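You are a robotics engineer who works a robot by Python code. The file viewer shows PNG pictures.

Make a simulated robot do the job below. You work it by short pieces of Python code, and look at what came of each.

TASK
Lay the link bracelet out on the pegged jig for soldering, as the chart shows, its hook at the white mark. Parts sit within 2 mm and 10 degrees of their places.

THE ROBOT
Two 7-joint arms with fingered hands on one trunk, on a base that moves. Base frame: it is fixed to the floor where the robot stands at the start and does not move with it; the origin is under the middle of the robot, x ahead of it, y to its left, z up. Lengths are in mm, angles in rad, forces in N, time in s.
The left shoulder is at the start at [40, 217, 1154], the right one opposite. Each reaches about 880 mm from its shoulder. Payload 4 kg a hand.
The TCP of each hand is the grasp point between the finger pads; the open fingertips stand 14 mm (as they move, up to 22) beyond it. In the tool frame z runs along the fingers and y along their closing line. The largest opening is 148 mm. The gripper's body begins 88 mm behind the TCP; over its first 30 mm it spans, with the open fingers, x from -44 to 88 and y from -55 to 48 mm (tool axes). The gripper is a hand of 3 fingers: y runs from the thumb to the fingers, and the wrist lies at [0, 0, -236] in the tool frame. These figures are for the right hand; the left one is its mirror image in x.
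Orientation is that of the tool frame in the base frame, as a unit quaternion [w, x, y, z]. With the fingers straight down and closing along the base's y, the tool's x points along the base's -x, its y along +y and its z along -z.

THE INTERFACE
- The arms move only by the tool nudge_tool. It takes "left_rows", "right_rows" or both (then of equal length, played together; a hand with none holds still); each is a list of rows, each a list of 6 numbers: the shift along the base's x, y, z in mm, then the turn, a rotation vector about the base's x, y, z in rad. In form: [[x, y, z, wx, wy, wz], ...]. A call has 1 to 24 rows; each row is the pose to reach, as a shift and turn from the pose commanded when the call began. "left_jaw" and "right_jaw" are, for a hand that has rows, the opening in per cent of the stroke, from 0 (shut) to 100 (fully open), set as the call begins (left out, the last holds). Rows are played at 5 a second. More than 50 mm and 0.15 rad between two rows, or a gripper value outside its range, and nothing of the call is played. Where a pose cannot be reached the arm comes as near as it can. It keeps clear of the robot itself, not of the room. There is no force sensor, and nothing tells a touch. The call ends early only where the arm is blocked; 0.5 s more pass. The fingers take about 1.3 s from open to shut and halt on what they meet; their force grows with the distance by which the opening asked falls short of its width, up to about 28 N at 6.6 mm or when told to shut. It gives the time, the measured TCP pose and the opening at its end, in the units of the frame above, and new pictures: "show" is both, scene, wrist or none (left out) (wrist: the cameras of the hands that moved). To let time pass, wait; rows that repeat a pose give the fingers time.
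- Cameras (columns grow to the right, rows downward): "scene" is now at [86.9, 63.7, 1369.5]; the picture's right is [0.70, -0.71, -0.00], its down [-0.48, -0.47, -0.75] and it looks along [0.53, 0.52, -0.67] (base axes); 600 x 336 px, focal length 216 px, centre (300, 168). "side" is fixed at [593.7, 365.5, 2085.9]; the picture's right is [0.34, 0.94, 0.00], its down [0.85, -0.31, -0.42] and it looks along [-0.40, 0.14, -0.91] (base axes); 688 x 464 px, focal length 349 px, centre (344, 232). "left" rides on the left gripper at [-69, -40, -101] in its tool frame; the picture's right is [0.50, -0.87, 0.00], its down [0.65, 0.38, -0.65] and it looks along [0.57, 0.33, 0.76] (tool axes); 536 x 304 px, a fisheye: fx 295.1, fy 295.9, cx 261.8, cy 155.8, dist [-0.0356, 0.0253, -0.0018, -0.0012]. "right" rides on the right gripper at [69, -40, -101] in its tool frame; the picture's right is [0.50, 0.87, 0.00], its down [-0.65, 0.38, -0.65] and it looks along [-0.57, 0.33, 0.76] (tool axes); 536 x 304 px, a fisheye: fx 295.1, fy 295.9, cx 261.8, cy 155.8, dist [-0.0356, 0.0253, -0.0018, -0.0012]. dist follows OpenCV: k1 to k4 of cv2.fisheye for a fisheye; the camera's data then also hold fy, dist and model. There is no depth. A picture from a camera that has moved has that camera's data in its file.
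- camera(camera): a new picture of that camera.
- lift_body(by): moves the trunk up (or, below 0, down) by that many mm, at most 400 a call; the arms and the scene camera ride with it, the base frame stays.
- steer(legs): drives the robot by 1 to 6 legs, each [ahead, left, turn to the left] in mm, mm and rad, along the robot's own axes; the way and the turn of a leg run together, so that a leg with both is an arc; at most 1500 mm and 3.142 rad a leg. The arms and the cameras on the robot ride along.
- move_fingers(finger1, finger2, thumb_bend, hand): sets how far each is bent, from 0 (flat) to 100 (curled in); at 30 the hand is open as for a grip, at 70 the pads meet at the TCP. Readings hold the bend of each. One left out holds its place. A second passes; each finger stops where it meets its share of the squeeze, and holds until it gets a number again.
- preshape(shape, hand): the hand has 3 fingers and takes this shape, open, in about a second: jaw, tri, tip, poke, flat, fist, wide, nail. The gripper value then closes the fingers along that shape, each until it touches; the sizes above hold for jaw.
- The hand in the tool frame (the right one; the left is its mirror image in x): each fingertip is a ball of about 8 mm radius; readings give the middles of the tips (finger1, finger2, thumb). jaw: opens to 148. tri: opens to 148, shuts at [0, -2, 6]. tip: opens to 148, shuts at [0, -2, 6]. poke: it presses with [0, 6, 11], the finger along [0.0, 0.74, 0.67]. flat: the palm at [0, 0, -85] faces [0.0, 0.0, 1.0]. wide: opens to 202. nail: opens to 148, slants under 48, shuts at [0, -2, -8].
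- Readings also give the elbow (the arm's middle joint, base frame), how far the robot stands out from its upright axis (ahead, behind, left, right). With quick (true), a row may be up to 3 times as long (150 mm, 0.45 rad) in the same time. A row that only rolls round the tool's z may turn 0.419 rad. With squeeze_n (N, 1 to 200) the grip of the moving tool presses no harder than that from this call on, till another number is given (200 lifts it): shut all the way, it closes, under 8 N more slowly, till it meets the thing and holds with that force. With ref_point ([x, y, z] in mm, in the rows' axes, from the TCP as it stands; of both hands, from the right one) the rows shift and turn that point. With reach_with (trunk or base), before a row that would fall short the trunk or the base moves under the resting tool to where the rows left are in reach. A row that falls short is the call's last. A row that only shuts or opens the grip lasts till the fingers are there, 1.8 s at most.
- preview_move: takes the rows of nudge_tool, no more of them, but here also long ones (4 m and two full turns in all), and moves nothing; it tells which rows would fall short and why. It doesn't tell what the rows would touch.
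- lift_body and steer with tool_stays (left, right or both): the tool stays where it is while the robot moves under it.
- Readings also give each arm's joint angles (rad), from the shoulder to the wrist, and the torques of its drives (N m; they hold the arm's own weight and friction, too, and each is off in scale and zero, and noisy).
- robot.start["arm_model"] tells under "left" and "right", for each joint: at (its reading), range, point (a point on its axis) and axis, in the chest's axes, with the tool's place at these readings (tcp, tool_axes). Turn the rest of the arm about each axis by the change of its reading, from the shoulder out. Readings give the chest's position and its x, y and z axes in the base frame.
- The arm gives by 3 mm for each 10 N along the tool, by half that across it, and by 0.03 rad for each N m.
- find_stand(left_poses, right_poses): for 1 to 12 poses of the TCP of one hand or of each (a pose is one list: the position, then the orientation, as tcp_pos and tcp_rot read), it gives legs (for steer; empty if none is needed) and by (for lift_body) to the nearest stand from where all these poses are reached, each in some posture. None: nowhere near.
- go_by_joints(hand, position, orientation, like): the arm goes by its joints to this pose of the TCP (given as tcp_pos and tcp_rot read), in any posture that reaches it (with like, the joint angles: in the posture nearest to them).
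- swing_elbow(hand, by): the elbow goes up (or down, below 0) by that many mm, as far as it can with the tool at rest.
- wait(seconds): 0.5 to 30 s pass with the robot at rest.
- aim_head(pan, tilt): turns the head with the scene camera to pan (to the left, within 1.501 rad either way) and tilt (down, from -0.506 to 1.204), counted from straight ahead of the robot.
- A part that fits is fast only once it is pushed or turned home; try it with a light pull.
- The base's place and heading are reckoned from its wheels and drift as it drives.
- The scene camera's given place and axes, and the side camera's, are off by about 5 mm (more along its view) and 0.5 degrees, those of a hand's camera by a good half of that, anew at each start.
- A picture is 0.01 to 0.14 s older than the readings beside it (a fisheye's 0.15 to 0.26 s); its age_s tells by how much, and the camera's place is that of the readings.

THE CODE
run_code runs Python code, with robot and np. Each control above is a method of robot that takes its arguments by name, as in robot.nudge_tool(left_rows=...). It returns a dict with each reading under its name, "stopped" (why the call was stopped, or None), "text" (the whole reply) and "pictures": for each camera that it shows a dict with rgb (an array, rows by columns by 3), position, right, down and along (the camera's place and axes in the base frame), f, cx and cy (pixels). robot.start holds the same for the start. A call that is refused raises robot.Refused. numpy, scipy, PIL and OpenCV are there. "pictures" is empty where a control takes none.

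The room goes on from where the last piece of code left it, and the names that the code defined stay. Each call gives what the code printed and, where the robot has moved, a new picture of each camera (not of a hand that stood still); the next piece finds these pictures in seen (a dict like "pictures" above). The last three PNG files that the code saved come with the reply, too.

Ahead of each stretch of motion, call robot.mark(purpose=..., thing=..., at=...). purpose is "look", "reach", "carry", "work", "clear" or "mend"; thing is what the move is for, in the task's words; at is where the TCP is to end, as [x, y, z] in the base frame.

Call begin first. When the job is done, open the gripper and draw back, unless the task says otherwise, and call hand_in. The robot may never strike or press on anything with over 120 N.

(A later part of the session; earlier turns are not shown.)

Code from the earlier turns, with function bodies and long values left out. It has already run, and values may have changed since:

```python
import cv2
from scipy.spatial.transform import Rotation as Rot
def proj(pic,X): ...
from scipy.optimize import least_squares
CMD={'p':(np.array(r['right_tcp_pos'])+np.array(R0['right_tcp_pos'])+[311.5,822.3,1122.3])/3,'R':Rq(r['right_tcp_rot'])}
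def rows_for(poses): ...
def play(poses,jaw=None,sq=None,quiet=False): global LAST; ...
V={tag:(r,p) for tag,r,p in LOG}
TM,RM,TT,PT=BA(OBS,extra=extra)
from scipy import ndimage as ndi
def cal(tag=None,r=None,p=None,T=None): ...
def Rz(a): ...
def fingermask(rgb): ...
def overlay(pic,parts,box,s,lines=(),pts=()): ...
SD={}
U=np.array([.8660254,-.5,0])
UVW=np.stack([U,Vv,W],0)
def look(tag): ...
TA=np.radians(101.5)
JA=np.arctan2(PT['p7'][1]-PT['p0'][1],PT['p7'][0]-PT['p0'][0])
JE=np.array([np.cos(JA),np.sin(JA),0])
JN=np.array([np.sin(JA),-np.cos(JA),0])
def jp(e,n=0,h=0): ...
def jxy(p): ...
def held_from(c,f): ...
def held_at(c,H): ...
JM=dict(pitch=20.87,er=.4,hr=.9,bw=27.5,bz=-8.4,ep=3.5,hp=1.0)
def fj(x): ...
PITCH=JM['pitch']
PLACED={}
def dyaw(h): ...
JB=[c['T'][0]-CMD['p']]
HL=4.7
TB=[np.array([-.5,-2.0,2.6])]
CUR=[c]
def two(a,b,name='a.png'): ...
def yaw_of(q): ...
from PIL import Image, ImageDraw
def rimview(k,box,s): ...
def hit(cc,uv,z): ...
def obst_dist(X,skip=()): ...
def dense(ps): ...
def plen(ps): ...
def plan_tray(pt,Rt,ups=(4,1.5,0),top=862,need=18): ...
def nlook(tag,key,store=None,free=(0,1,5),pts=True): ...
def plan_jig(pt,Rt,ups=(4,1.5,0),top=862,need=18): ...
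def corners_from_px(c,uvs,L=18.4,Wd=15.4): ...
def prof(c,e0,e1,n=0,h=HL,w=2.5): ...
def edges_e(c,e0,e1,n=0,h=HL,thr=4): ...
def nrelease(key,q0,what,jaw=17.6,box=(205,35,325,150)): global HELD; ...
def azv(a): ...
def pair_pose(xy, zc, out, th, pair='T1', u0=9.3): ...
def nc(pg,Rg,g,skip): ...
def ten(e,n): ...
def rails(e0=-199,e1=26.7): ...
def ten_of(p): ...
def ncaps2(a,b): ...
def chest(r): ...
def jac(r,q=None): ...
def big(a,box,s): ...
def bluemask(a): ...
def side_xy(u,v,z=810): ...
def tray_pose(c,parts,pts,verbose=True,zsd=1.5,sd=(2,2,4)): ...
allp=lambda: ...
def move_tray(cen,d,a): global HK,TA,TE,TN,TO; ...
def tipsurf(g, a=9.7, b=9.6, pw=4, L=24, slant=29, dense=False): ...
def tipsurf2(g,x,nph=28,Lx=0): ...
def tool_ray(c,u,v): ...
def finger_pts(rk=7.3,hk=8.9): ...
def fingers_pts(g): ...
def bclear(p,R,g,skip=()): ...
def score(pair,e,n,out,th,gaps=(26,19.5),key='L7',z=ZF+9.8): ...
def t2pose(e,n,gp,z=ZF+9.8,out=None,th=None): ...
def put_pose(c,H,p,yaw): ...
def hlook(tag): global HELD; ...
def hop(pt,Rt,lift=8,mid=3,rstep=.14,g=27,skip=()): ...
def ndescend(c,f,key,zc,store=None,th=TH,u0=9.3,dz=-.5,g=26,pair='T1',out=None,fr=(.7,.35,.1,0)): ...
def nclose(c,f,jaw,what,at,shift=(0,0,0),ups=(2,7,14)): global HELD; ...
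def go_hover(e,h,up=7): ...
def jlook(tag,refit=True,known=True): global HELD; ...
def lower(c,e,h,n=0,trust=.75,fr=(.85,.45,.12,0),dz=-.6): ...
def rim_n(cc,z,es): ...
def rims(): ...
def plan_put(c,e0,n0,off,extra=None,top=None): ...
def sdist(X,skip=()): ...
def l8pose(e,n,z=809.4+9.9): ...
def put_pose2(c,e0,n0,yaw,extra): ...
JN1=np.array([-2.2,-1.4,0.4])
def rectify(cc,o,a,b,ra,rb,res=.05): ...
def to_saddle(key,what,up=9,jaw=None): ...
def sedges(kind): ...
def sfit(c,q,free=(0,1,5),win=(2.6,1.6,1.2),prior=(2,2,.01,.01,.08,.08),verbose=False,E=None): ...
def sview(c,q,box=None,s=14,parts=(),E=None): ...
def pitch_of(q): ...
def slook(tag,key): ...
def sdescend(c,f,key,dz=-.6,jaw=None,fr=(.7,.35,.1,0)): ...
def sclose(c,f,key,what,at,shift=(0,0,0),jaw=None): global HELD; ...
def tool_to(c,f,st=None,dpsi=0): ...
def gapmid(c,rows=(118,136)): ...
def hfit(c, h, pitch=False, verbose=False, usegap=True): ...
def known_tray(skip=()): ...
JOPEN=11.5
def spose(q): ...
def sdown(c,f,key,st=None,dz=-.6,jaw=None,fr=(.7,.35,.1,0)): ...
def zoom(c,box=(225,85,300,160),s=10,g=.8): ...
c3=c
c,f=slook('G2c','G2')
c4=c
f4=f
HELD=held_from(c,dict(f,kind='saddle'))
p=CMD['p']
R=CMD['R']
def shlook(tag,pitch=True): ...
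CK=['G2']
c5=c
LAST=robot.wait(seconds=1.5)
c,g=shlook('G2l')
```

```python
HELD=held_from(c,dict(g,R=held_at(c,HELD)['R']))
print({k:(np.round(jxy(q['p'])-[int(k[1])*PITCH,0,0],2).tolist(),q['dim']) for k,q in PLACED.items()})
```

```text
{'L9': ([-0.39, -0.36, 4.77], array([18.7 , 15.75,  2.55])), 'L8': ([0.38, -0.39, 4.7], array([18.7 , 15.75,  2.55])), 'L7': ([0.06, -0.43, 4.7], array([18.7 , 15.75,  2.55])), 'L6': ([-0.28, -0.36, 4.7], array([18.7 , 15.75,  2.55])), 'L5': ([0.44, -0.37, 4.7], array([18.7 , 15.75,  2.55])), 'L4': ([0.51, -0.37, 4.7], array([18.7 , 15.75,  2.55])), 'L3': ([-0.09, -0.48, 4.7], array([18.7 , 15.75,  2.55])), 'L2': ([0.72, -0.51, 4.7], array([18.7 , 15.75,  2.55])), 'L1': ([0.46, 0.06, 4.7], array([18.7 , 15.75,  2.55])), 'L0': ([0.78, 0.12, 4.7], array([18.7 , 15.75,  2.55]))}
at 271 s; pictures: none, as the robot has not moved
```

```python
print(JM)
def sR(H,pitch,yaw=None):
    # hand orientation that gives the held part this pitch (+e end high) and lays it along the jig, level sideways
    yaw=JA if yaw is None else yaw
    Rp=H['R'] if (UVW@H['R'][:,0])[0]>0 else H['R']@Rz(np.pi)
    return Rz(yaw)@Rot.from_rotvec([0,-np.radians(pitch),0]).as_matrix()@Rp.T
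Rt=sR(HELD,7); print('tool z',Rt[:,2],'U',Rt@U,'now U',CMD['R']@U, 'true now', c['T'][1]@U)
pt=jp(8.5*PITCH-.9,0,8+3.3+5)-Rt@HELD['p']; print(pt)
ps=plan_jig(pt-JN1,Rt); print(robot.preview_move(right_rows=rows_for(ps))['text'][:300])
```

```text
{'pitch': np.float64(20.891710305057167), 'er': np.float64(0.5189077655902761), 'hr': np.float64(1.7503868614465263), 'bw': np.float64(27.284953455922203), 'bz': np.float64(-8.40296975902214), 'ep': np.float64(3.605047152638818), 'hp': np.float64(1.9719703056966598)}
tool z [ 0.   -0.02 -1.  ] U [-0.05  1.   -0.02] now U [-0.18  0.97 -0.14] true now [-0.18  0.97 -0.14]
[429.36 877.19 841.3 ]
18 rows, chart clear 29 27 (455, 505, (0.05, 0.9))
every row is in reach
right fingertips at the last pose, as now bent (base frame): [[443.0, 885.0, 850.0], [431.0, 865.0, 852.0], [419.0, 883.0, 850.0]]
at 271 s; pictures: scene, side
```

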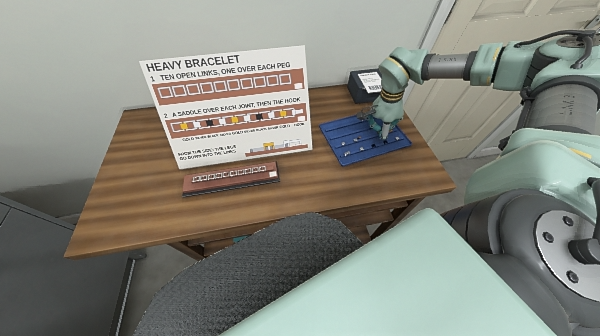

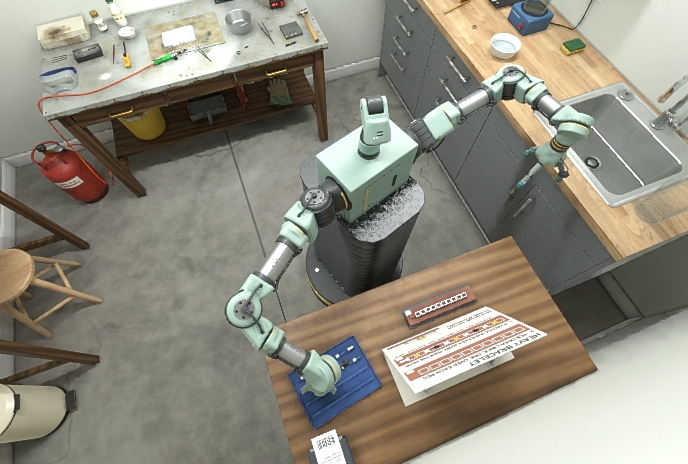

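```python
def foot(q): return q['p']-6.5*q['R'][:,2]
def fwd(q): return q['R'] if q['R'][:,0]@JE>0 else q['R']@Rz(np.pi)
def sjlook(tag,k,refit=True,pitch=False):
    global HELD
    c=jlook(tag,refit=False); h=held_at(c,HELD)
    if refit:
        g=hfit(c,h,pitch=pitch,usegap=False,verbose=True)
        if g['rms']<1.2 and len(g['O'])>10: HELD=held_from(c,g); h=g
    R_=fwd(h)
    print('foot e,n,h',np.round(jxy(foot(h))-[(k+.5)*PITCH,0,HL],2),'yaw',round(dyaw(h),1),'pitch',round(np.degrees(np.arcsin(R_[2,0])),1),'roll',round(np.degrees(np.arcsin(R_[2,1])),1),'uvw',UVW@HELD['p'],'rms',round(h['rms'],2),'gap',np.round(gapmid(c),1),LAST['right_finger_gap'])
    CUR[0]=c; return c,h
def sjshow(c,h,box=(215,55,310,160),s=9):
    two(zoom(c,box,s),sview(c,h,box=box,s=s,parts=[q for q in PLACED.values() if np.linalg.norm(q['p']-h['p'])<45]))
def to_joint(k,ef=-.7,nf=-.3,up=4.5,pitch=7):
    Rt=sR(HELD,pitch); hf=HELD['p']-6.5*HELD['R'][:,2]
    pt=jp((k+.5)*PITCH+ef,nf,HL+up)-Rt@hf
    ps=plan_jig(pt-JN1,Rt); JB[0]=JN1.copy(); play(ps)
    c,h=sjlook('hover',k); sjshow(c,h); return c,h
SD.pop('G2',None)
c,h=to_joint(8,ef=-.5,up=5)
```

```text
18 rows, chart clear 29 27 (455, 505, (0.05, 0.9))
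t 275.4 tcp [430.8, 876.7, 843.3] err [-0.47 -1.49  2.54] rot err(mrad) [-4. -3.  0.] gap 10.9 stopped None
hover held uvw [8.84 0.66 2.2 ] rms 0.7 | on jig e,n,h [174.46   0.1   16.2 ] yaw 0.1 | true-cmd [-1.74 -3.21  0.49] true-read [-1.51 -1.72 -1.31] obs 50 1
   edges {0: (7, -0.42), 1: (4, 0.18), 2: (7, 0.21), 3: (1, -1.0), 4: (2, 0.35)}
foot e,n,h [-2.74 -0.15  5.04] yaw 6.8 pitch 6.7 roll -0.2 uvw [8.48 0.47 2.21] rms 0.61 gap [252.1 269.8] 10.9
at 275 s; pictures: scene, right, side, a.png
```

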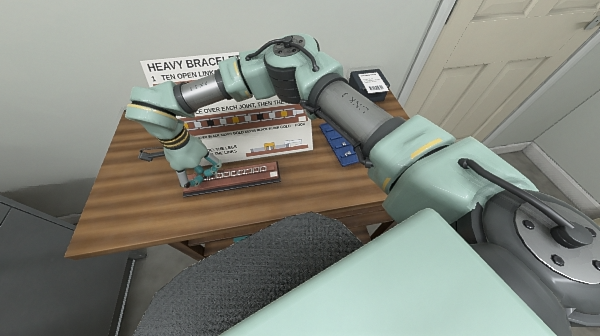

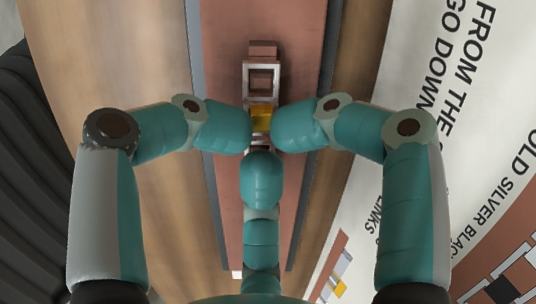

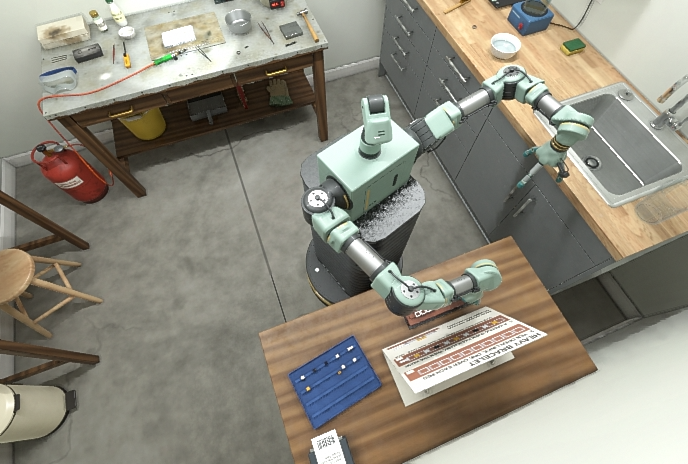

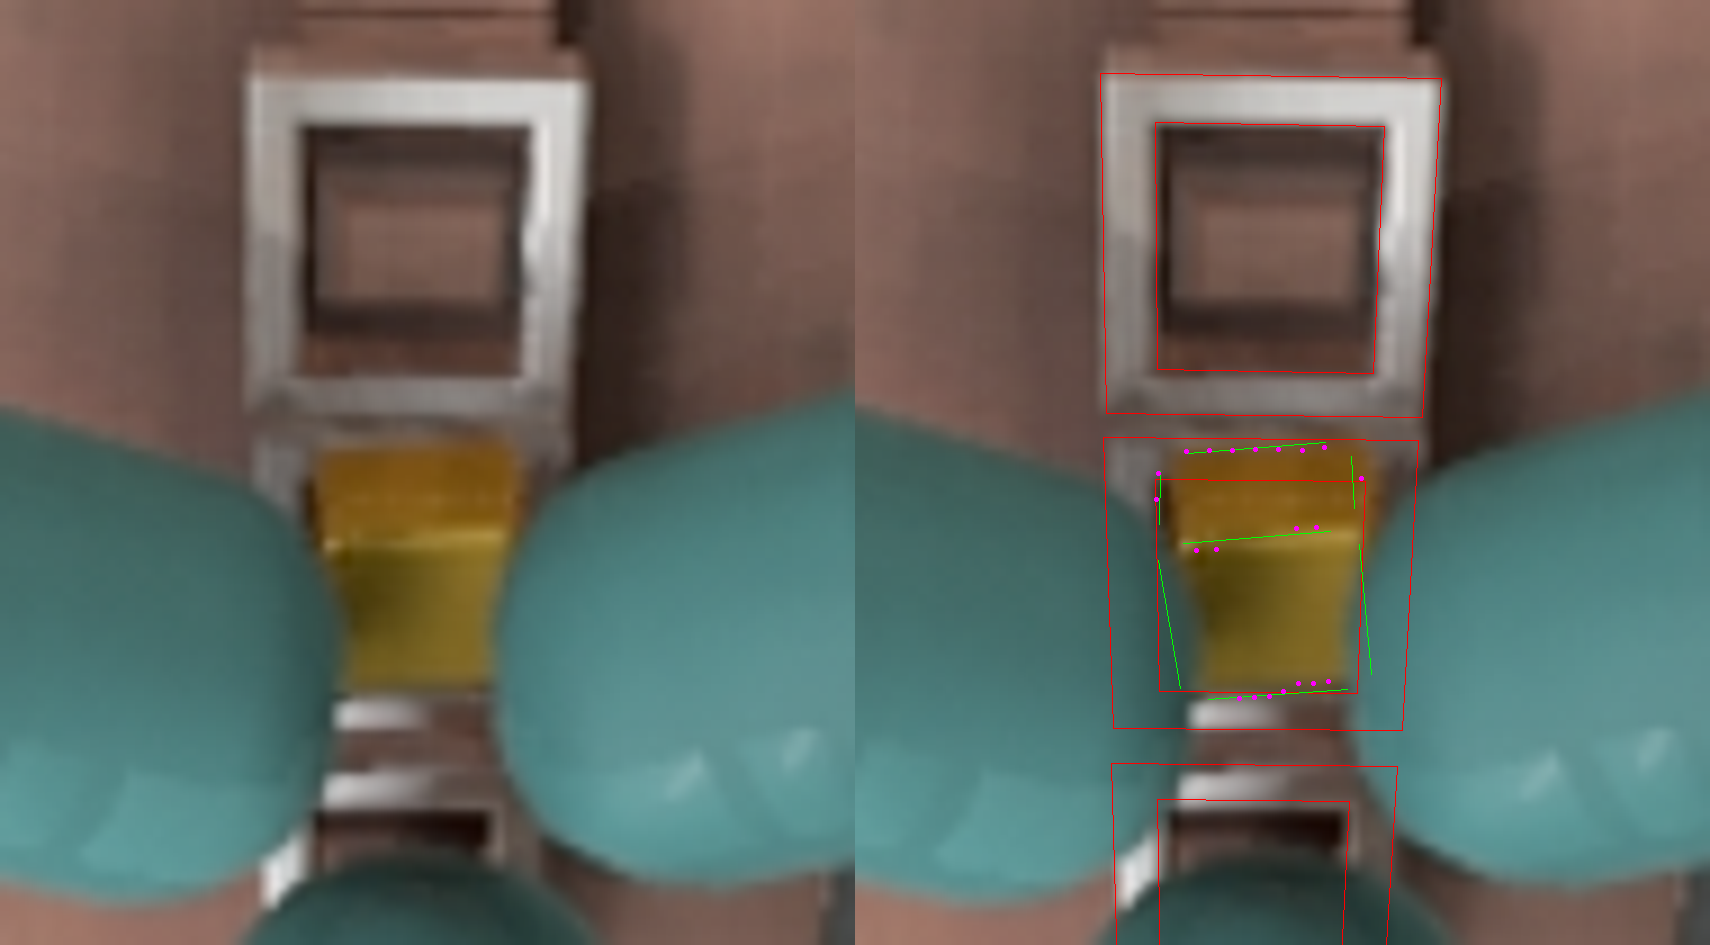

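```python
def tipscan(c):
    x=c['rgb'].astype(float)+6; s=(x[...,1]-x[...,0])/(x[...,1]+x[...,0])+1.0*np.minimum((x[...,1]-x[...,2])/(x[...,1]+x[...,2]),0)
    out=[]
    for cen,sg in (((230,131),1),((292,130),-1)):
        rr=[]
        for a in np.radians(np.arange(-100,101,5)):
            d=np.array([sg*np.cos(a),np.sin(a)]); r=np.arange(14,34,.1); P=np.array(cen)+np.outer(r,d)
            y=ndi.map_coordinates(s,[P[:,1],P[:,0]],order=1); lv=np.median(y[:30])
            i=np.argmax(y<lv-.13)
            if i<12 or i>len(r)-16: rr.append(np.nan); continue
            hi=y[max(i-22,0):i-10].mean(); lo=y[i+6:i+15].mean(); j=np.argmax(y[i-12:]<(hi+lo)/2)+i-12; rr.append(r[j])
        out.append(np.array(rr))
    return out
def tipshift(a,b):
    A=np.radians(np.arange(-100,101,5)); res=[]
    for ra,rb,sg in zip(a,b,(1,-1)):
        ok=np.isfinite(ra)&np.isfinite(rb); M=np.c_[sg*np.cos(A),np.sin(A),np.ones(len(A))][ok]; y=(rb-ra)[ok]
        s=least_squares(lambda x:np.r_[(M@x-y)/.25,x[2]/.15],np.zeros(3),loss='soft_l1'); res.append((s.x,ok.sum(),np.median(np.abs(s.fun[:-1]))*.25))
    return res
tl=[t for t in V if t.endswith('G2l')][-1]; cl_=cal(tl); ref=tipscan(cl_)
for nm,cc in (('buckled',c3),('square',c4),('lift',c5),('hover',c)):
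    print(nm,[(np.round(x,2).tolist(),int(n),round(m,2)) for x,n,m in tipshift(ref,tipscan(cc))])
ims=[]
for cc in (cl_,c):
    im=zoom(cc,(200,95,325,165),7); d=ImageDraw.Draw(im)
    for cen,sg,rr in zip(((230,131),(292,130)),(1,-1),tipscan(cc)):
        for a,r in zip(np.radians(np.arange(-100,101,5)),rr):
            if np.isfinite(r):
                x,y=(np.array(cen)+r*np.array([sg*np.cos(a),np.sin(a)])+.5-[200,95])*7; d.ellipse([x-2,y-2,x+2,y+2],fill=(255,0,0))
    ims.append(im)
two(*ims)
```

```text
buckled [([-0.13, -0.47, 0.07], 41, np.float64(0.12)), ([-0.37, 4.25, 0.13], 35, np.float64(0.21))]
square [([0.18, -0.09, 0.16], 41, np.float64(0.14)), ([0.08, 0.43, -0.03], 41, np.float64(0.15))]
lift [([-0.15, -0.02, 0.09], 41, np.float64(0.08)), ([0.01, -0.03, 0.02], 41, np.float64(0.09))]
hover [([0.17, 0.32, -0.25], 41, np.float64(0.09)), ([0.69, -0.5, -0.28], 41, np.float64(0.28))]
at 275 s; pictures: a.png
```

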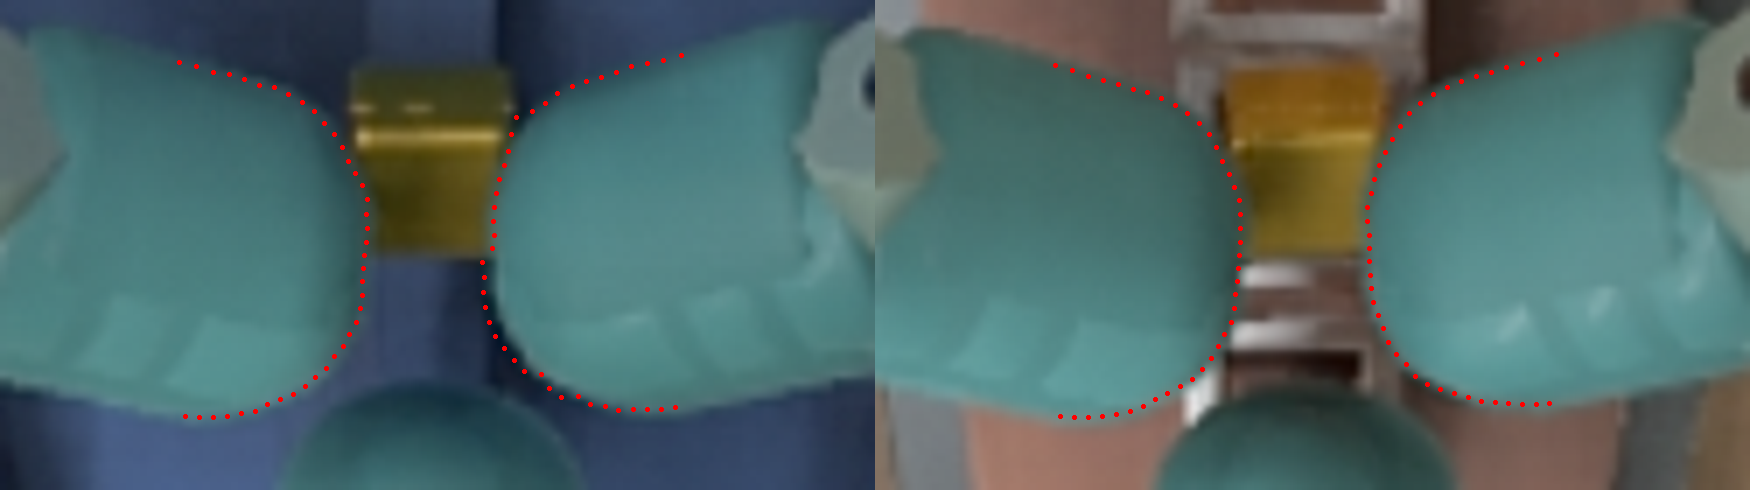

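```python
HREF={}
def setref(c,H): HREF.update(H=dict(H),scan=tipscan(c))
def track(c):
    global HELD
    (a,_,_),(b,_,_)=tipshift(HREF['scan'],tipscan(c)); H=HREF['H']; t,R=c['T']
    rt,dn=R.T@np.array(c['right']),R.T@np.array(c['down']); vw=H['p']-TM; vw/=np.linalg.norm(vw)
    dx=.7*a[0]+.3*b[0]; dy=(a[1]+b[1])/2; phi=(b[1]-a[1])/21.9
    HELD=dict(H,p=H['p']+(rt*dx+dn*dy)/2.33,R=Rot.from_rotvec(vw*phi).as_matrix()@H['R'])
    print('   tips moved',np.round(a[:2],2),np.round(b[:2],2),'twist',round(np.degrees(phi),1))
def sjlook(tag,k):
    c=jlook(tag,refit=False); track(c); h=held_at(c,HELD); R_=fwd(h)
    print('foot e,n,h',np.round(jxy(foot(h))-[(k+.5)*PITCH,0,HL],2),'yaw',round(dyaw(h),1),'pitch',round(np.degrees(np.arcsin(R_[2,0])),1),'roll',round(np.degrees(np.arcsin(R_[2,1])),1),'opening',LAST['right_finger_gap'])
    CUR[0]=c; return c,h
def sjshow(c,h,box=(215,55,310,160),s=9):
    h=dict(h,R=fwd(h),O=[])
    two(zoom(c,box,s),sview(c,h,box=box,s=s,parts=[q for q in PLACED.values() if np.linalg.norm(q['p']-h['p'])<45]))
# reference: the pose measured over the tray
HREF['H']=dict(HELD,p=UVW.T@np.array([8.8,.72,2.2]),R=held_from(c4,f4)['R']); HREF['H']['R']=Rot.from_rotvec(-(HELD['p']-TM)/np.linalg.norm(HELD['p']-TM)*.02).as_matrix()@HREF['H']['R']; HREF['scan']=ref
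track(c); h=held_at(c,HELD); print(jxy(foot(h))-[8.5*PITCH,0,HL],dyaw(h))
def faim(c,k,e,n,hh,yawfix=True):
    q=held_at(c,HELD); t,R=c['T']; dR=Rz(-np.radians(dyaw(q))) if yawfix else np.eye(3)
    tn=jp((k+.5)*PITCH+e,n,HL+hh)-dR@(foot(q)-t)
    return c['cmd'][0]+tn-t, dR@c['cmd'][1]
p,R=faim(c,8,-.3,-.37,1.7); d=p-CMD['p']; print('step e,n,h',d@JE,d@JN,d[2])
play([(p+[0,0,-d[2]*a],R) for a in (.6,.2,0)],quiet=True)
c,h=sjlook('near',8); sjshow(c,h)
```

```text
tips moved [0.17 0.32] [ 0.69 -0.5 ] twist -2.2
[-2.38  0.07  5.02] 2.578792878971413
step e,n,h 2.110500473984615 -0.8651459515156329 -3.3181996864368557
(pictures until still: 4 )
jig fix [-0.16 -0.    1.16 -1.15 -0.01  3.54] sd [0.13 2.   0.18] {'side': 52, 'rib': 0, 'peg': 0, 'pt': 0} rms 0.24
jig fix [-0.16 -0.    1.15 -1.36 -0.02  3.48] sd [0.13 2.   0.18] {'side': 51, 'rib': 0, 'peg': 0, 'pt': 0} rms 0.28
jig fix [-0.16 -0.    1.16 -1.17 -0.01  3.53] sd [0.13 2.   0.18] {'side': 52, 'rib': 0, 'peg': 0, 'pt': 0} rms 0.24
near held uvw [8.83 0.86 2.23] rms 0.6 | on jig e,n,h [175.89  -0.36  13.93] yaw 0.1 | true-cmd [-1.89 -3.84  1.57] true-read [-1.36 -1.5  -0.29] obs 52 0
   tips moved [-0.45 -1.02] [0.37 0.81] twist 4.8
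foot e,n,h [-0.94 -0.26  2.78] yaw -5.0 pitch 6.8 roll -2.3 opening 10.6
at 276 s; pictures: scene, right, side, a.png
```

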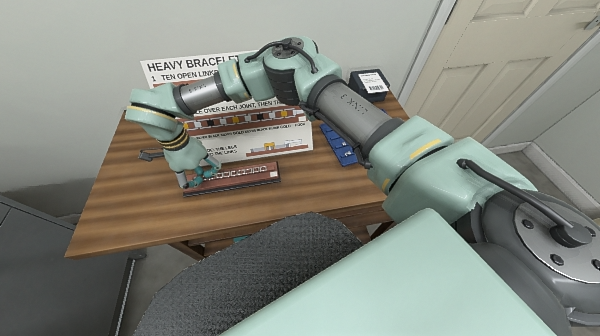

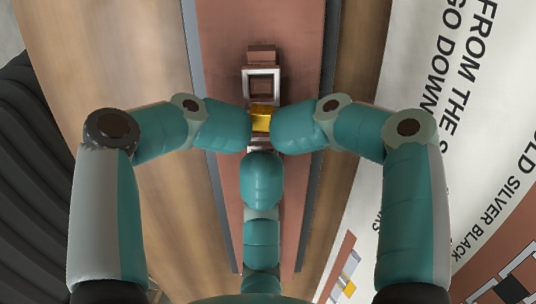

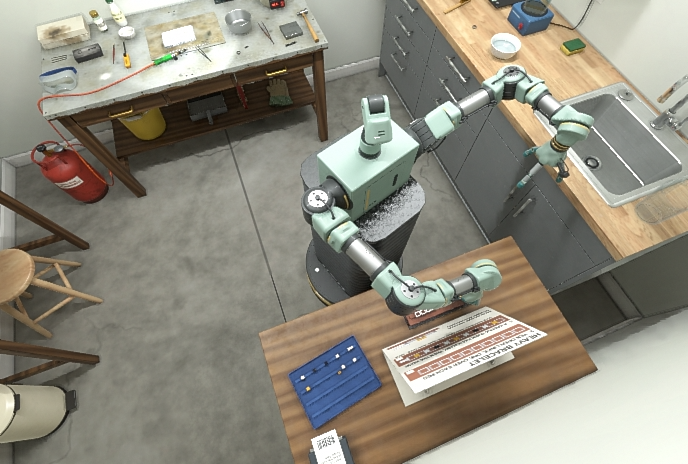

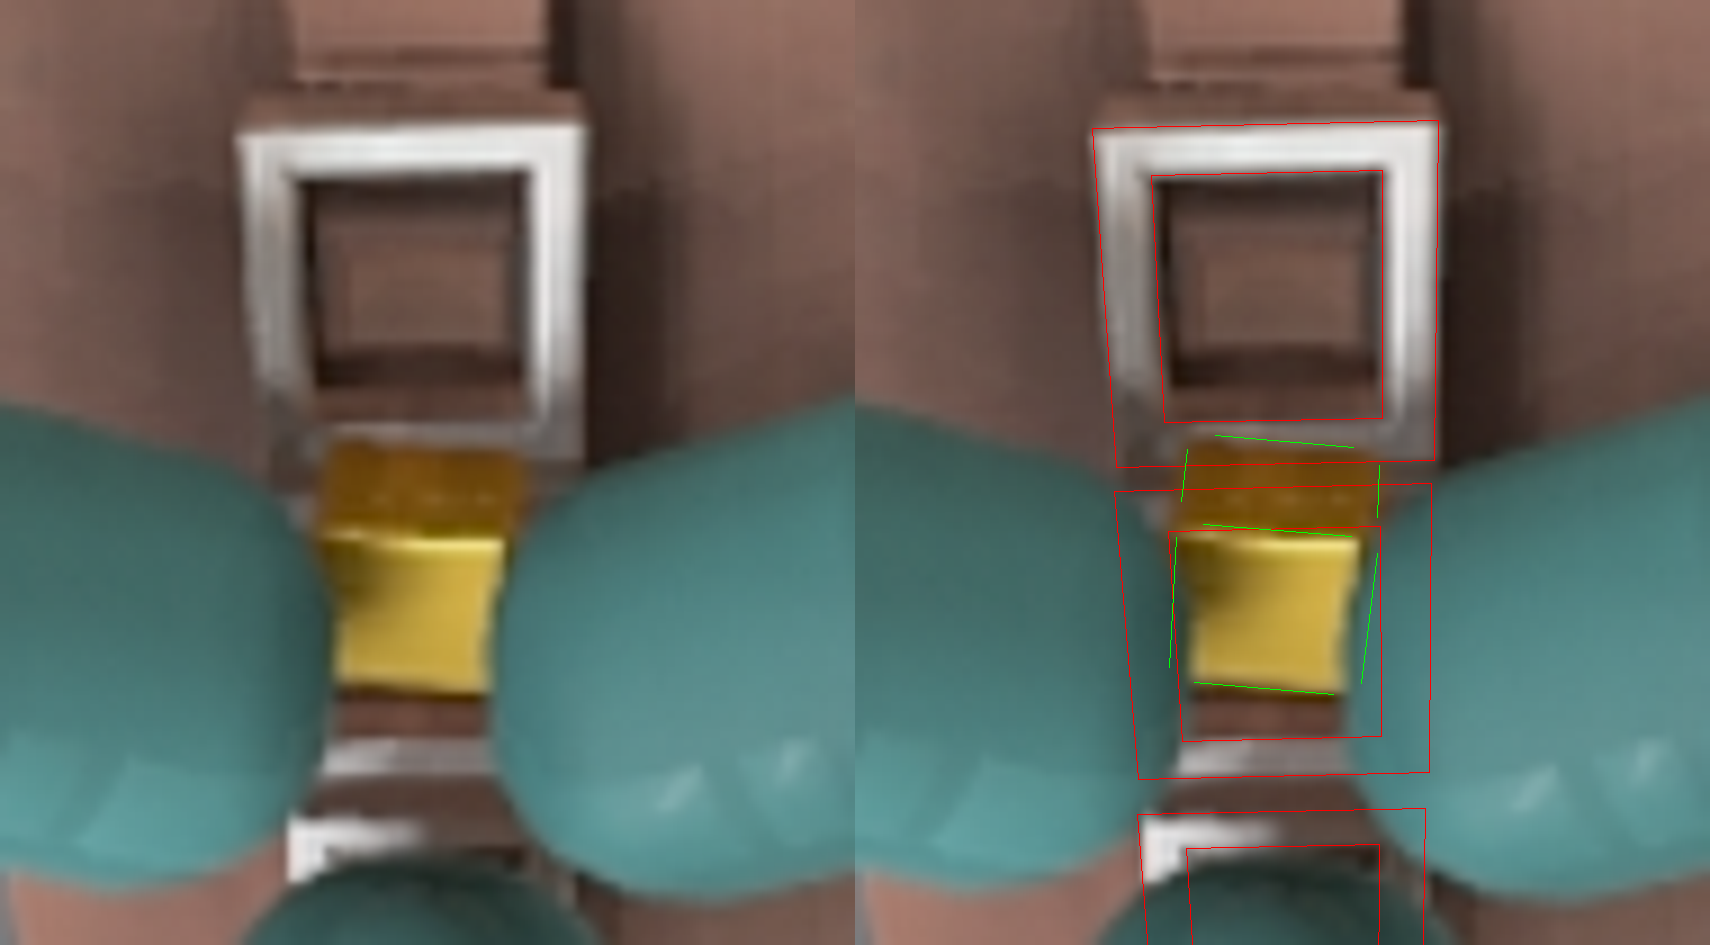

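```python
def boxmask(c,q,L=10.3,Wd=9.3,Ht=6.5,grow=1):
    P=np.array([[a*L/2,b*Wd/2,z] for a in(-1,1) for b in(-1,1) for z in(0,-Ht)]); uv=proj(c,q['p']+P@q['R'].T)
    m=np.zeros(c['rgb'].shape[:2],np.uint8); cv2.fillConvexPoly(m,np.round(cv2.convexHull(uv.astype(np.float32))*16).astype(np.int32),1,shift=4)
    return ndi.binary_dilation(m>0,iterations=grow) if grow else m>0
def lbars(c,ks,held=None,win=2.6,verbose=True):
    # lengthwise offset of each link as this picture shows it (edges of its cross bars)
    x=c['rgb'].astype(float)+6; red=(x[...,0]-x[...,2])/(x[...,0]+x[...,2]); lum=np.log(x.mean(2))
    om=ndi.binary_dilation(fingermask(c['rgb']),iterations=1)
    if held is not None: om|=boxmask(c,held)
    for q in PLACED.values():
        if q['kind']=='saddle': om|=boxmask(c,q,Ht=3.3)
    sc=-red*4+lum*.6; res={}; pts=[]
    for k in ks:
        if not 0<=k<=9: continue
        q=PLACED[f'L{k}']; R_=fwd(q); o={}
        for nm,xe,pol,ns in (('-o',-9.35,1,np.arange(-6.5,6.6,1)),('-i',-6.8,-1,np.arange(-4,4.1,1)),('+i',6.8,1,np.arange(-4,4.1,1)),('+o',9.35,-1,np.arange(-6.5,6.6,1))):
            v=[]
            for n in ns:
                ss=np.arange(-win*.55-.6,win*.55+.61,.05); uv=proj(c,q['p']+np.c_[xe+ss,ss*0+n,ss*0]@R_.T)
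                if (uv<2).any() or uv[:,1].max()>300: continue
                y=ndi.map_coordinates(sc,[uv[:,1],uv[:,0]],order=1); g=pol*ndi.gaussian_filter1d(y,5,order=1)*20; i=12+np.argmax(g[12:-12])
                if i in(12,len(ss)-13) or g[i]<.3: continue
                if om[np.round(uv[i-10:i+11,1]).astype(int),np.round(uv[i-10:i+11,0]).astype(int)].any(): continue
                ww=np.clip(g[i-10:i+11]-.6*g[i],0,None); s_=(ss[i-10:i+11]*ww).sum()/ww.sum(); v.append(s_); pts.append(q['p']+R_@[xe+s_,n,0])
            if len(v)>=3: o[nm]=(float(np.median(v)),len(v))
        x0=jxy(q['p'])[0]-k*PITCH
        if o:
            res[k]=x0+np.average([a for a,b in o.values()],weights=[min(b,7) for a,b in o.values()])
            if verbose: print('   link',k,'stored',round(x0,2),'seen',round(res[k],2),{a:(round(x0+b[0],2),b[1]) for a,b in o.items()})
    return res,pts
res,pts=lbars(c,(7,8,9),h)
ch=cal([t for t in V if t.endswith('hover')][-1]); 
overlay(c,[],(225,55,300,160),9,pts=pts).save('a.png')
```

```text
link 7 stored 0.06 seen -0.27 {'+i': (np.float64(-0.14), 6), '+o': (np.float64(-0.37), 8)}
   link 8 stored 0.38 seen 0.37 {'-o': (np.float64(0.28), 9), '-i': (np.float64(0.46), 8)}
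   link 9 stored -0.39 seen -0.48 {'-i': (np.float64(-0.45), 4), '+i': (np.float64(-0.62), 9), '+o': (np.float64(-0.35), 14)}
at 276 s; pictures: a.png
```

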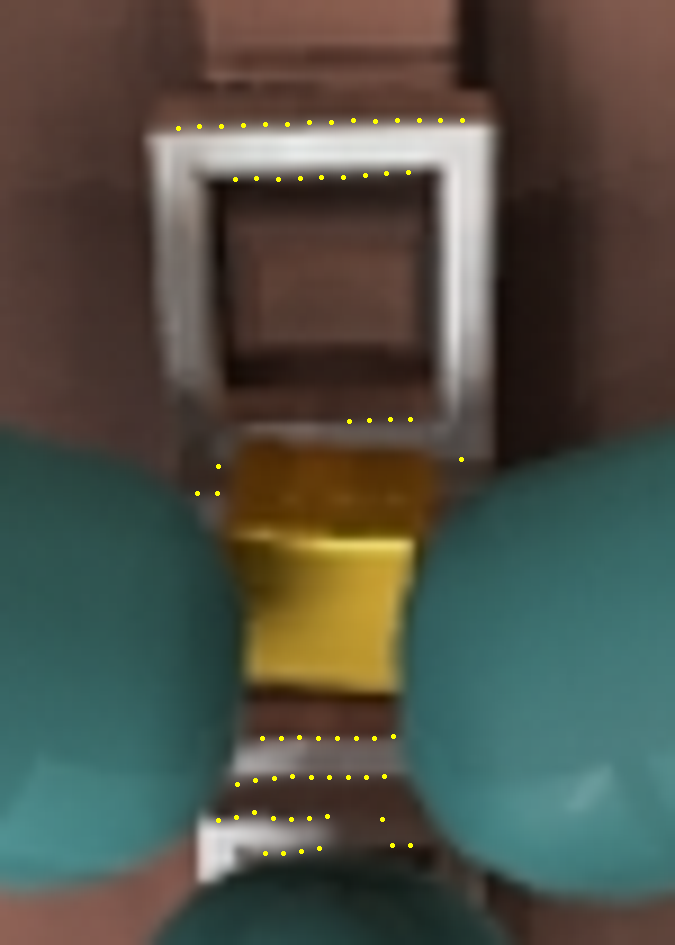

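```python
def sjlook(tag,k):
    c=jlook(tag,refit=False); track(c); h=held_at(c,HELD)
    res,pts=lbars(c,(k-1,k,k+1,k+2),h,verbose=False); st={j:jxy(PLACED[f'L{j}']['p'])[0]-j*PITCH for j in res}
    de=np.median([res[j]-st[j] for j in res]) if res else 0.
    if abs(de)>.7:
        c.update(cal(p=c,T=(c['T'][0]-de*JE,c['T'][1]))); h=held_at(c,HELD); res,pts=lbars(c,(k-1,k,k+1,k+2),h,verbose=False); JB[0]=c['T'][0]-CMD['p']
    R_=fwd(h); c['links']=res
    print('   links seen',{j:round(v,2) for j,v in res.items()},'stored',{j:round(v,2) for j,v in st.items()},'shift',round(de,2))
    print('foot e,n,h',np.round(jxy(foot(h))-[(k+.5)*PITCH,0,HL],2),'yaw',round(dyaw(h),1),'pitch',round(np.degrees(np.arcsin(R_[2,0])),1),'roll',round(np.degrees(np.arcsin(R_[2,1])),1),'opening',LAST['right_finger_gap'])
    CUR[0]=c; return c,h
p,R=faim(c,8,-.3,-.37,-1.2,yawfix=False); R2=Rz(np.radians(2.6))@R; hf=HELD['p']-6.5*HELD['R'][:,2]; p=p+R@hf-R2@hf
d=p-CMD['p']; print('step e,n,h',d@JE,d@JN,d[2])
play([(p+[0,0,-d[2]*a],R2) for a in (.85,.55,.25,0)],quiet=True)
c,h=sjlook('in',8); sjshow(c,h)
```

```text
step e,n,h 0.6014595336845125 0.3241539679303443 -3.9753925859163246
jig fix [-0.28 -0.01  1.59 -1.11 -0.02  3.32] sd [0.12 2.   0.17] {'side': 56, 'rib': 0, 'peg': 0, 'pt': 0} rms 0.27
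jig fix [-0.28 -0.01  1.62 -1.34 -0.03  3.32] sd [0.12 2.   0.17] {'side': 56, 'rib': 0, 'peg': 0, 'pt': 0} rms 0.26
jig fix [-0.27 -0.01  1.63 -1.07 -0.02  3.26] sd [0.12 2.   0.18] {'side': 54, 'rib': 0, 'peg': 0, 'pt': 0} rms 0.28
in held uvw [8.83 0.63 2.23] rms 0.6 | on jig e,n,h [177.7   -0.68   9.89] yaw -2.8 | true-cmd [-2.   -2.66  1.53] true-read [-1.48 -1.51  0.14] obs 56 0
   tips moved [ 0.03 -0.53] [ 0.6  -0.03] twist 1.3
   links seen {7: np.float64(0.47), 8: np.float64(0.82), 9: np.float64(-0.24)} stored {7: np.float64(0.06), 8: np.float64(0.38), 9: np.float64(-0.39)} shift 1.13
foot e,n,h [-0.2  -0.48 -1.32] yaw -0.3 pitch 6.6 roll -0.2 opening 9.7
at 277 s; pictures: scene, right, side, a.png
```

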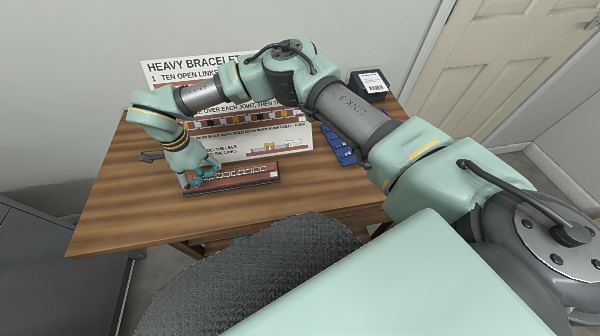

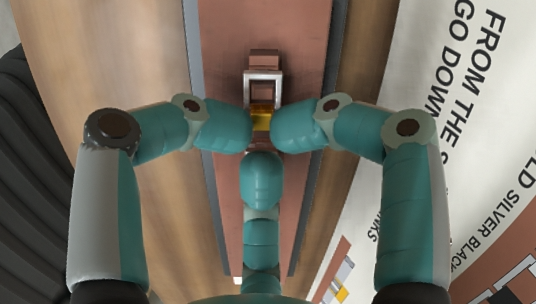

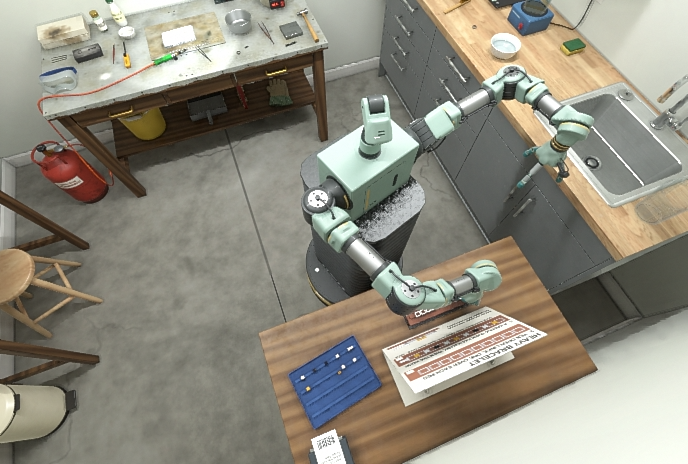

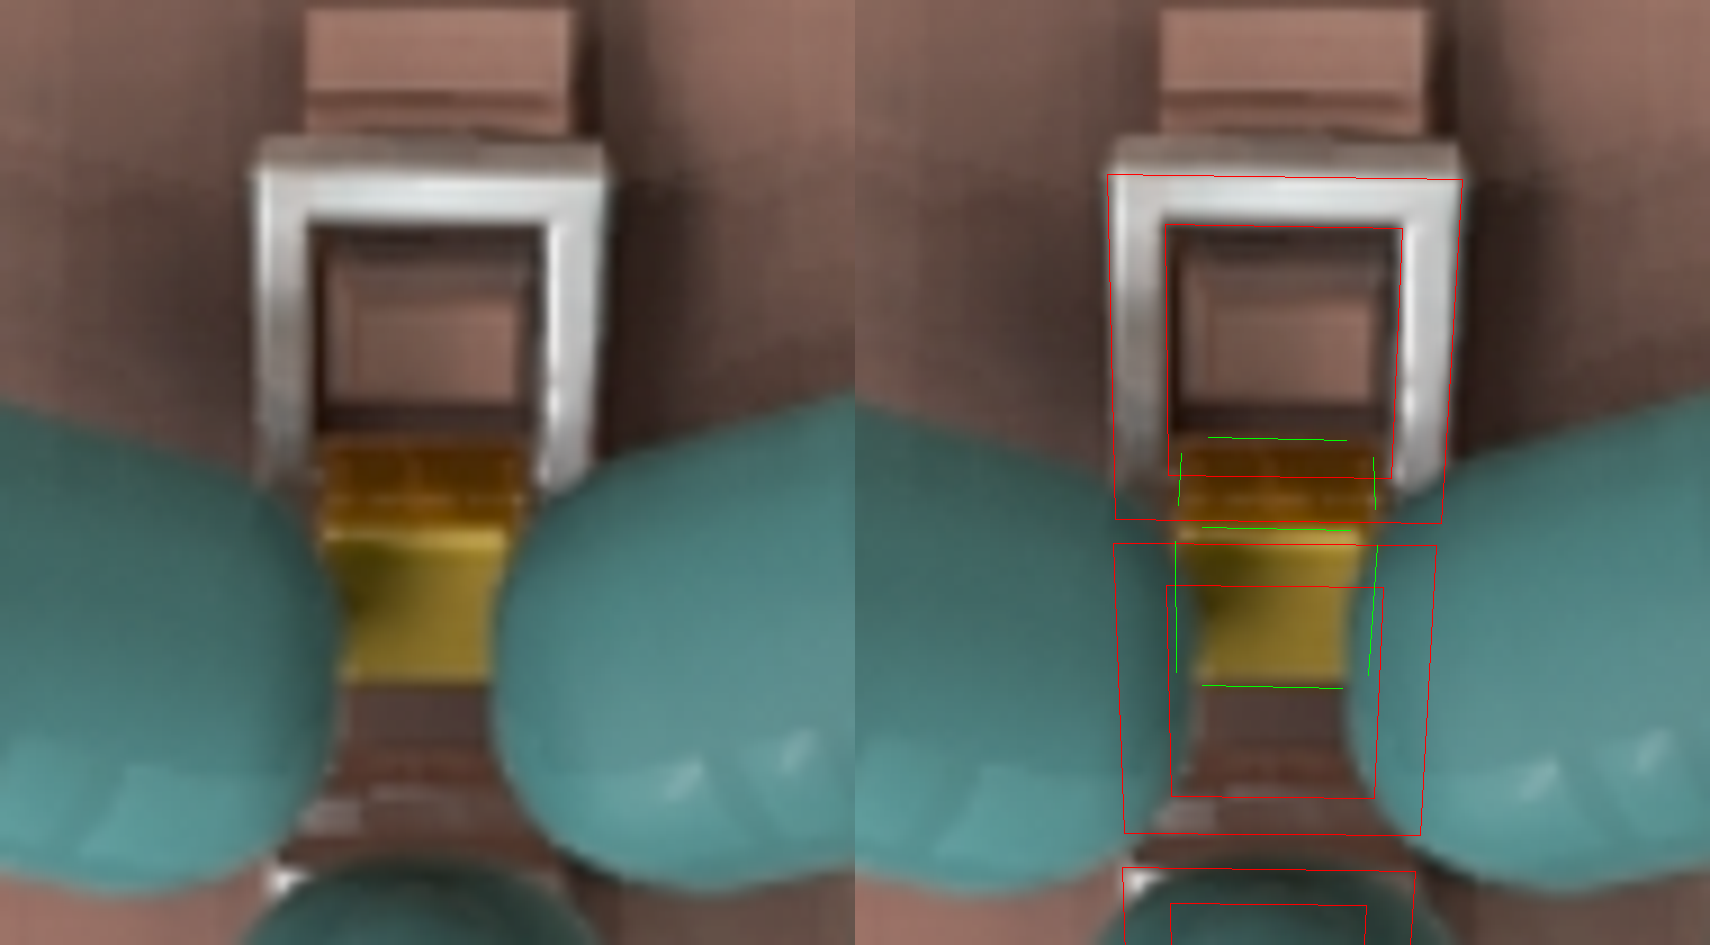

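```python
p=CMD['p']+[0,0,-1.8]+JE*.2
play([(p+[0,0,.8],CMD['R']),(p,CMD['R'])],quiet=True)
c,h=sjlook('seat',8); sjshow(c,h)
```

```text
(pictures until still: 8 )
jig fix [ 1.02  0.03  2.13 -1.25 -0.11  2.56] sd [0.11 2.   0.17] {'side': 55, 'rib': 0, 'peg': 0, 'pt': 0} rms 0.25
jig fix [ 1.01  0.03  2.11 -1.52 -0.12  2.56] sd [0.11 2.   0.17] {'side': 54, 'rib': 0, 'peg': 0, 'pt': 0} rms 0.26
jig fix [ 1.02  0.03  2.15 -1.17 -0.11  2.48] sd [0.11 2.   0.17] {'side': 55, 'rib': 0, 'peg': 0, 'pt': 0} rms 0.29
seat held uvw [8.89 0.8  2.28] rms 0.6 | on jig e,n,h [177.91   0.33   8.65] yaw -0.3 | true-cmd [-1.17 -2.69  2.13] true-read [-0.18 -1.47  0.68] obs 55 0
   tips moved [ 0.14 -0.47] [ 0.3 -0. ] twist 1.2
   links seen {7: np.float64(0.97), 8: np.float64(0.5), 9: np.float64(-0.33)} stored {9: np.float64(-0.39)} shift 1.34
foot e,n,h [-0.27  0.33 -2.5 ] yaw -0.2 pitch 6.6 roll -0.1 opening 9.6
at 278 s; pictures: scene, side, a.png
```

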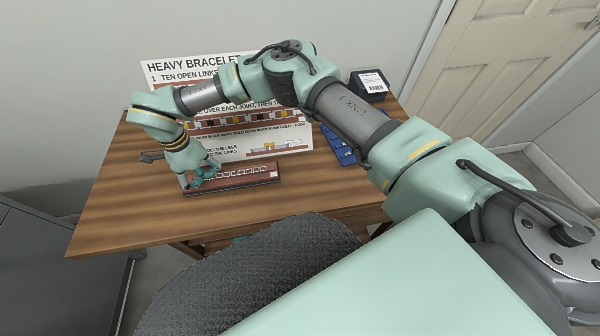

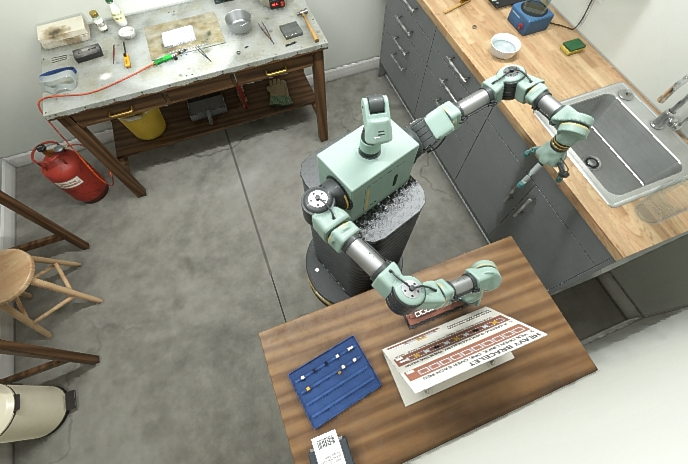

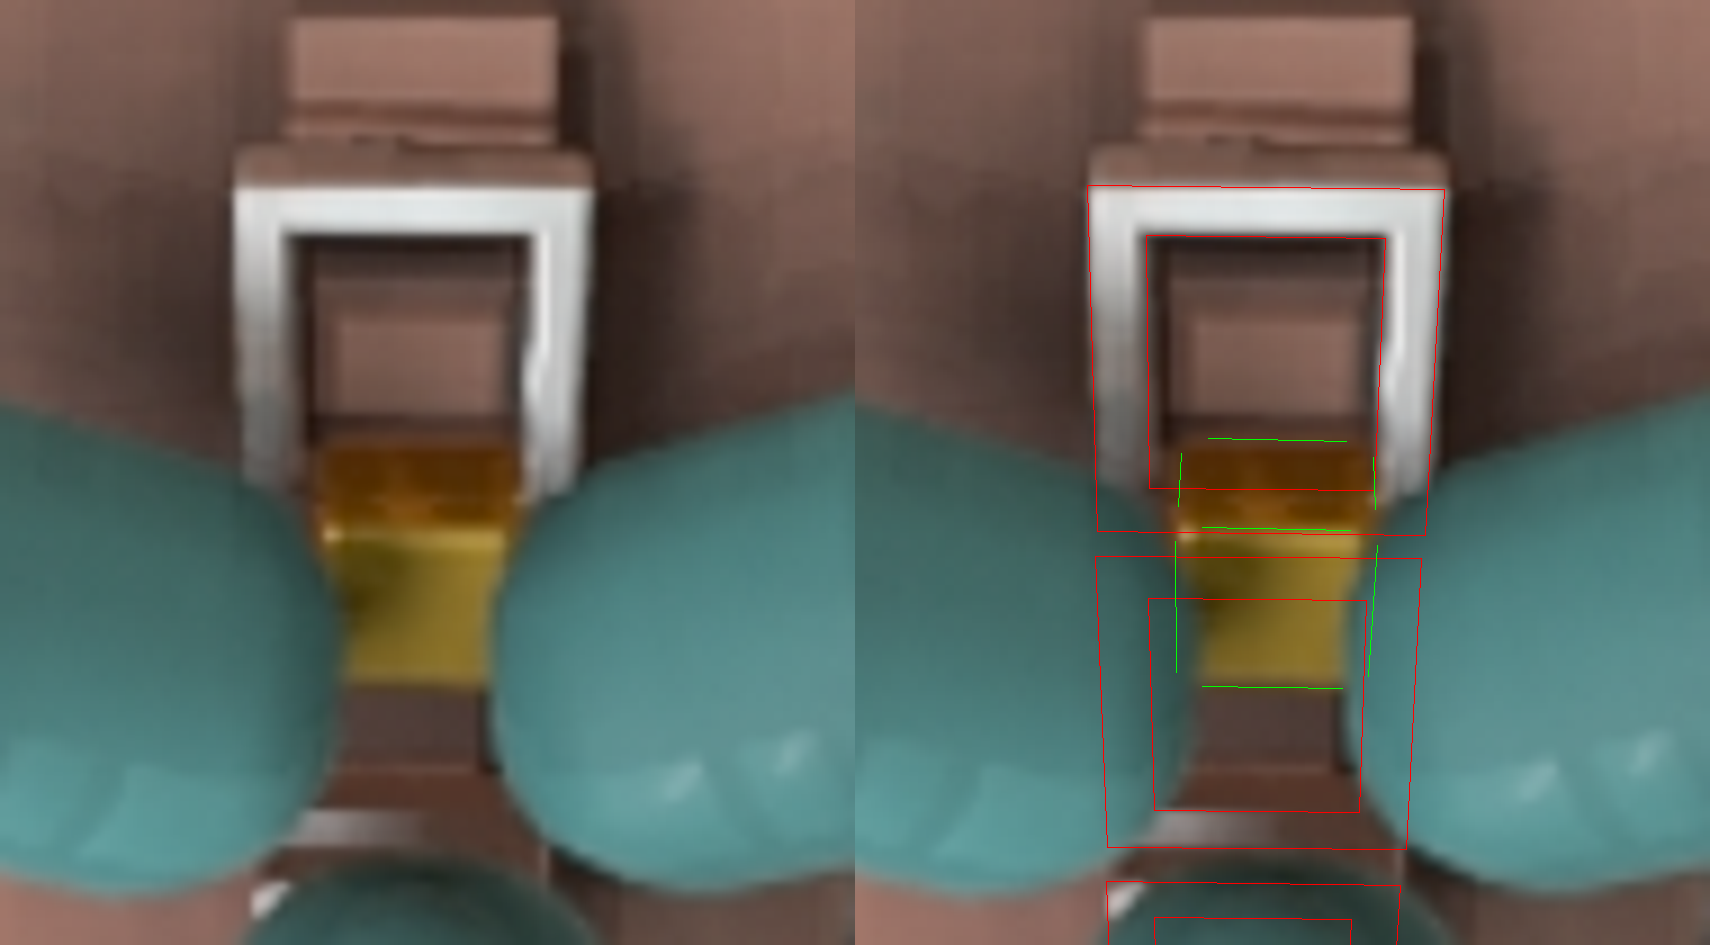

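```python
def srelease(k,col,what,jaw=JOPEN):
    global HELD
    h=held_at(CUR[0],HELD); e0=jxy(foot(h))
    robot.mark(purpose="clear", thing=what, at=[float(v) for v in CMD['p']+JB[0]+[0,0,30]])
    play([(CMD['p'],CMD['R'])]*2,jaw=jaw,quiet=True)
    HELD=None; q=dict(kind='saddle',p=jp(e0[0],e0[1],8.0),R=Rz(JA),dim=np.array([10.3,9.3]),col=col); PLACED[f'S{k}']=q
    return scheck(k)
def jfix(tag,k):
    c=jlook(tag,refit=False)
    for it in range(2):
        res,pts=lbars(c,(k-1,k,k+1,k+2),None,verbose=False); st={j:jxy(PLACED[f'L{j}']['p'])[0]-j*PITCH for j in res}
        de=np.median([res[j]-st[j] for j in res]) if res else 0.
        c.update(cal(p=c,T=(c['T'][0]-de*JE,c['T'][1])))
    JB[0]=c['T'][0]-CMD['p']; res,pts=lbars(c,(k-1,k,k+1,k+2),None,verbose=False); print('   links seen',{j:round(float(v),2) for j,v in res.items()}); c['links']=res; CUR[0]=c; return c
def scheck(k):
    c=jfix('rel',k); q=PLACED[f'S{k}']
    E=[e for i,e in enumerate(sedges('saddle'))][:5]
    g=sfit(c,q,win=(3,1.6,1.2),E=E,verbose=True)
    print('saddle',k,'at',np.round(jxy(g['p'])-[(k+.5)*PITCH,0,0],2),'yaw',round(dyaw(g),1),'rms',round(g['rms'],2))
    box=(215,55,310,160); two(zoom(c,box,9),sview(c,dict(g,R=fwd(g)),box=box,s=9,parts=[z for z in PLACED.values() if np.linalg.norm(z['p']-q['p'])<45 and z is not q]))
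    return c,g
c,g=srelease(8,'gold','gold saddle on the last joint')
```

```text
jig fix [-0.39 -0.01  0.5  -0.66  0.01  2.66] sd [0.11 2.   0.17] {'side': 54, 'rib': 0, 'peg': 0, 'pt': 0} rms 0.27
jig fix [-0.39 -0.01  0.49 -0.3   0.02  2.66] sd [0.11 2.   0.17] {'side': 54, 'rib': 0, 'peg': 0, 'pt': 0} rms 0.29
jig fix [-0.39 -0.01  0.48 -0.17  0.02  2.63] sd [0.11 2.   0.17] {'side': 55, 'rib': 0, 'peg': 0, 'pt': 0} rms 0.28
   links seen {7: 0.49, 8: 0.38, 9: -0.48}
   edges {0: (7, 0.23), 2: (7, -0.21), 3: (6, -0.02), 4: (7, 0.02)}
saddle 8 at [-0.03  0.22  8.  ] yaw 1.0 rms 0.18
at 279 s; pictures: scene, right, side, a.png
```

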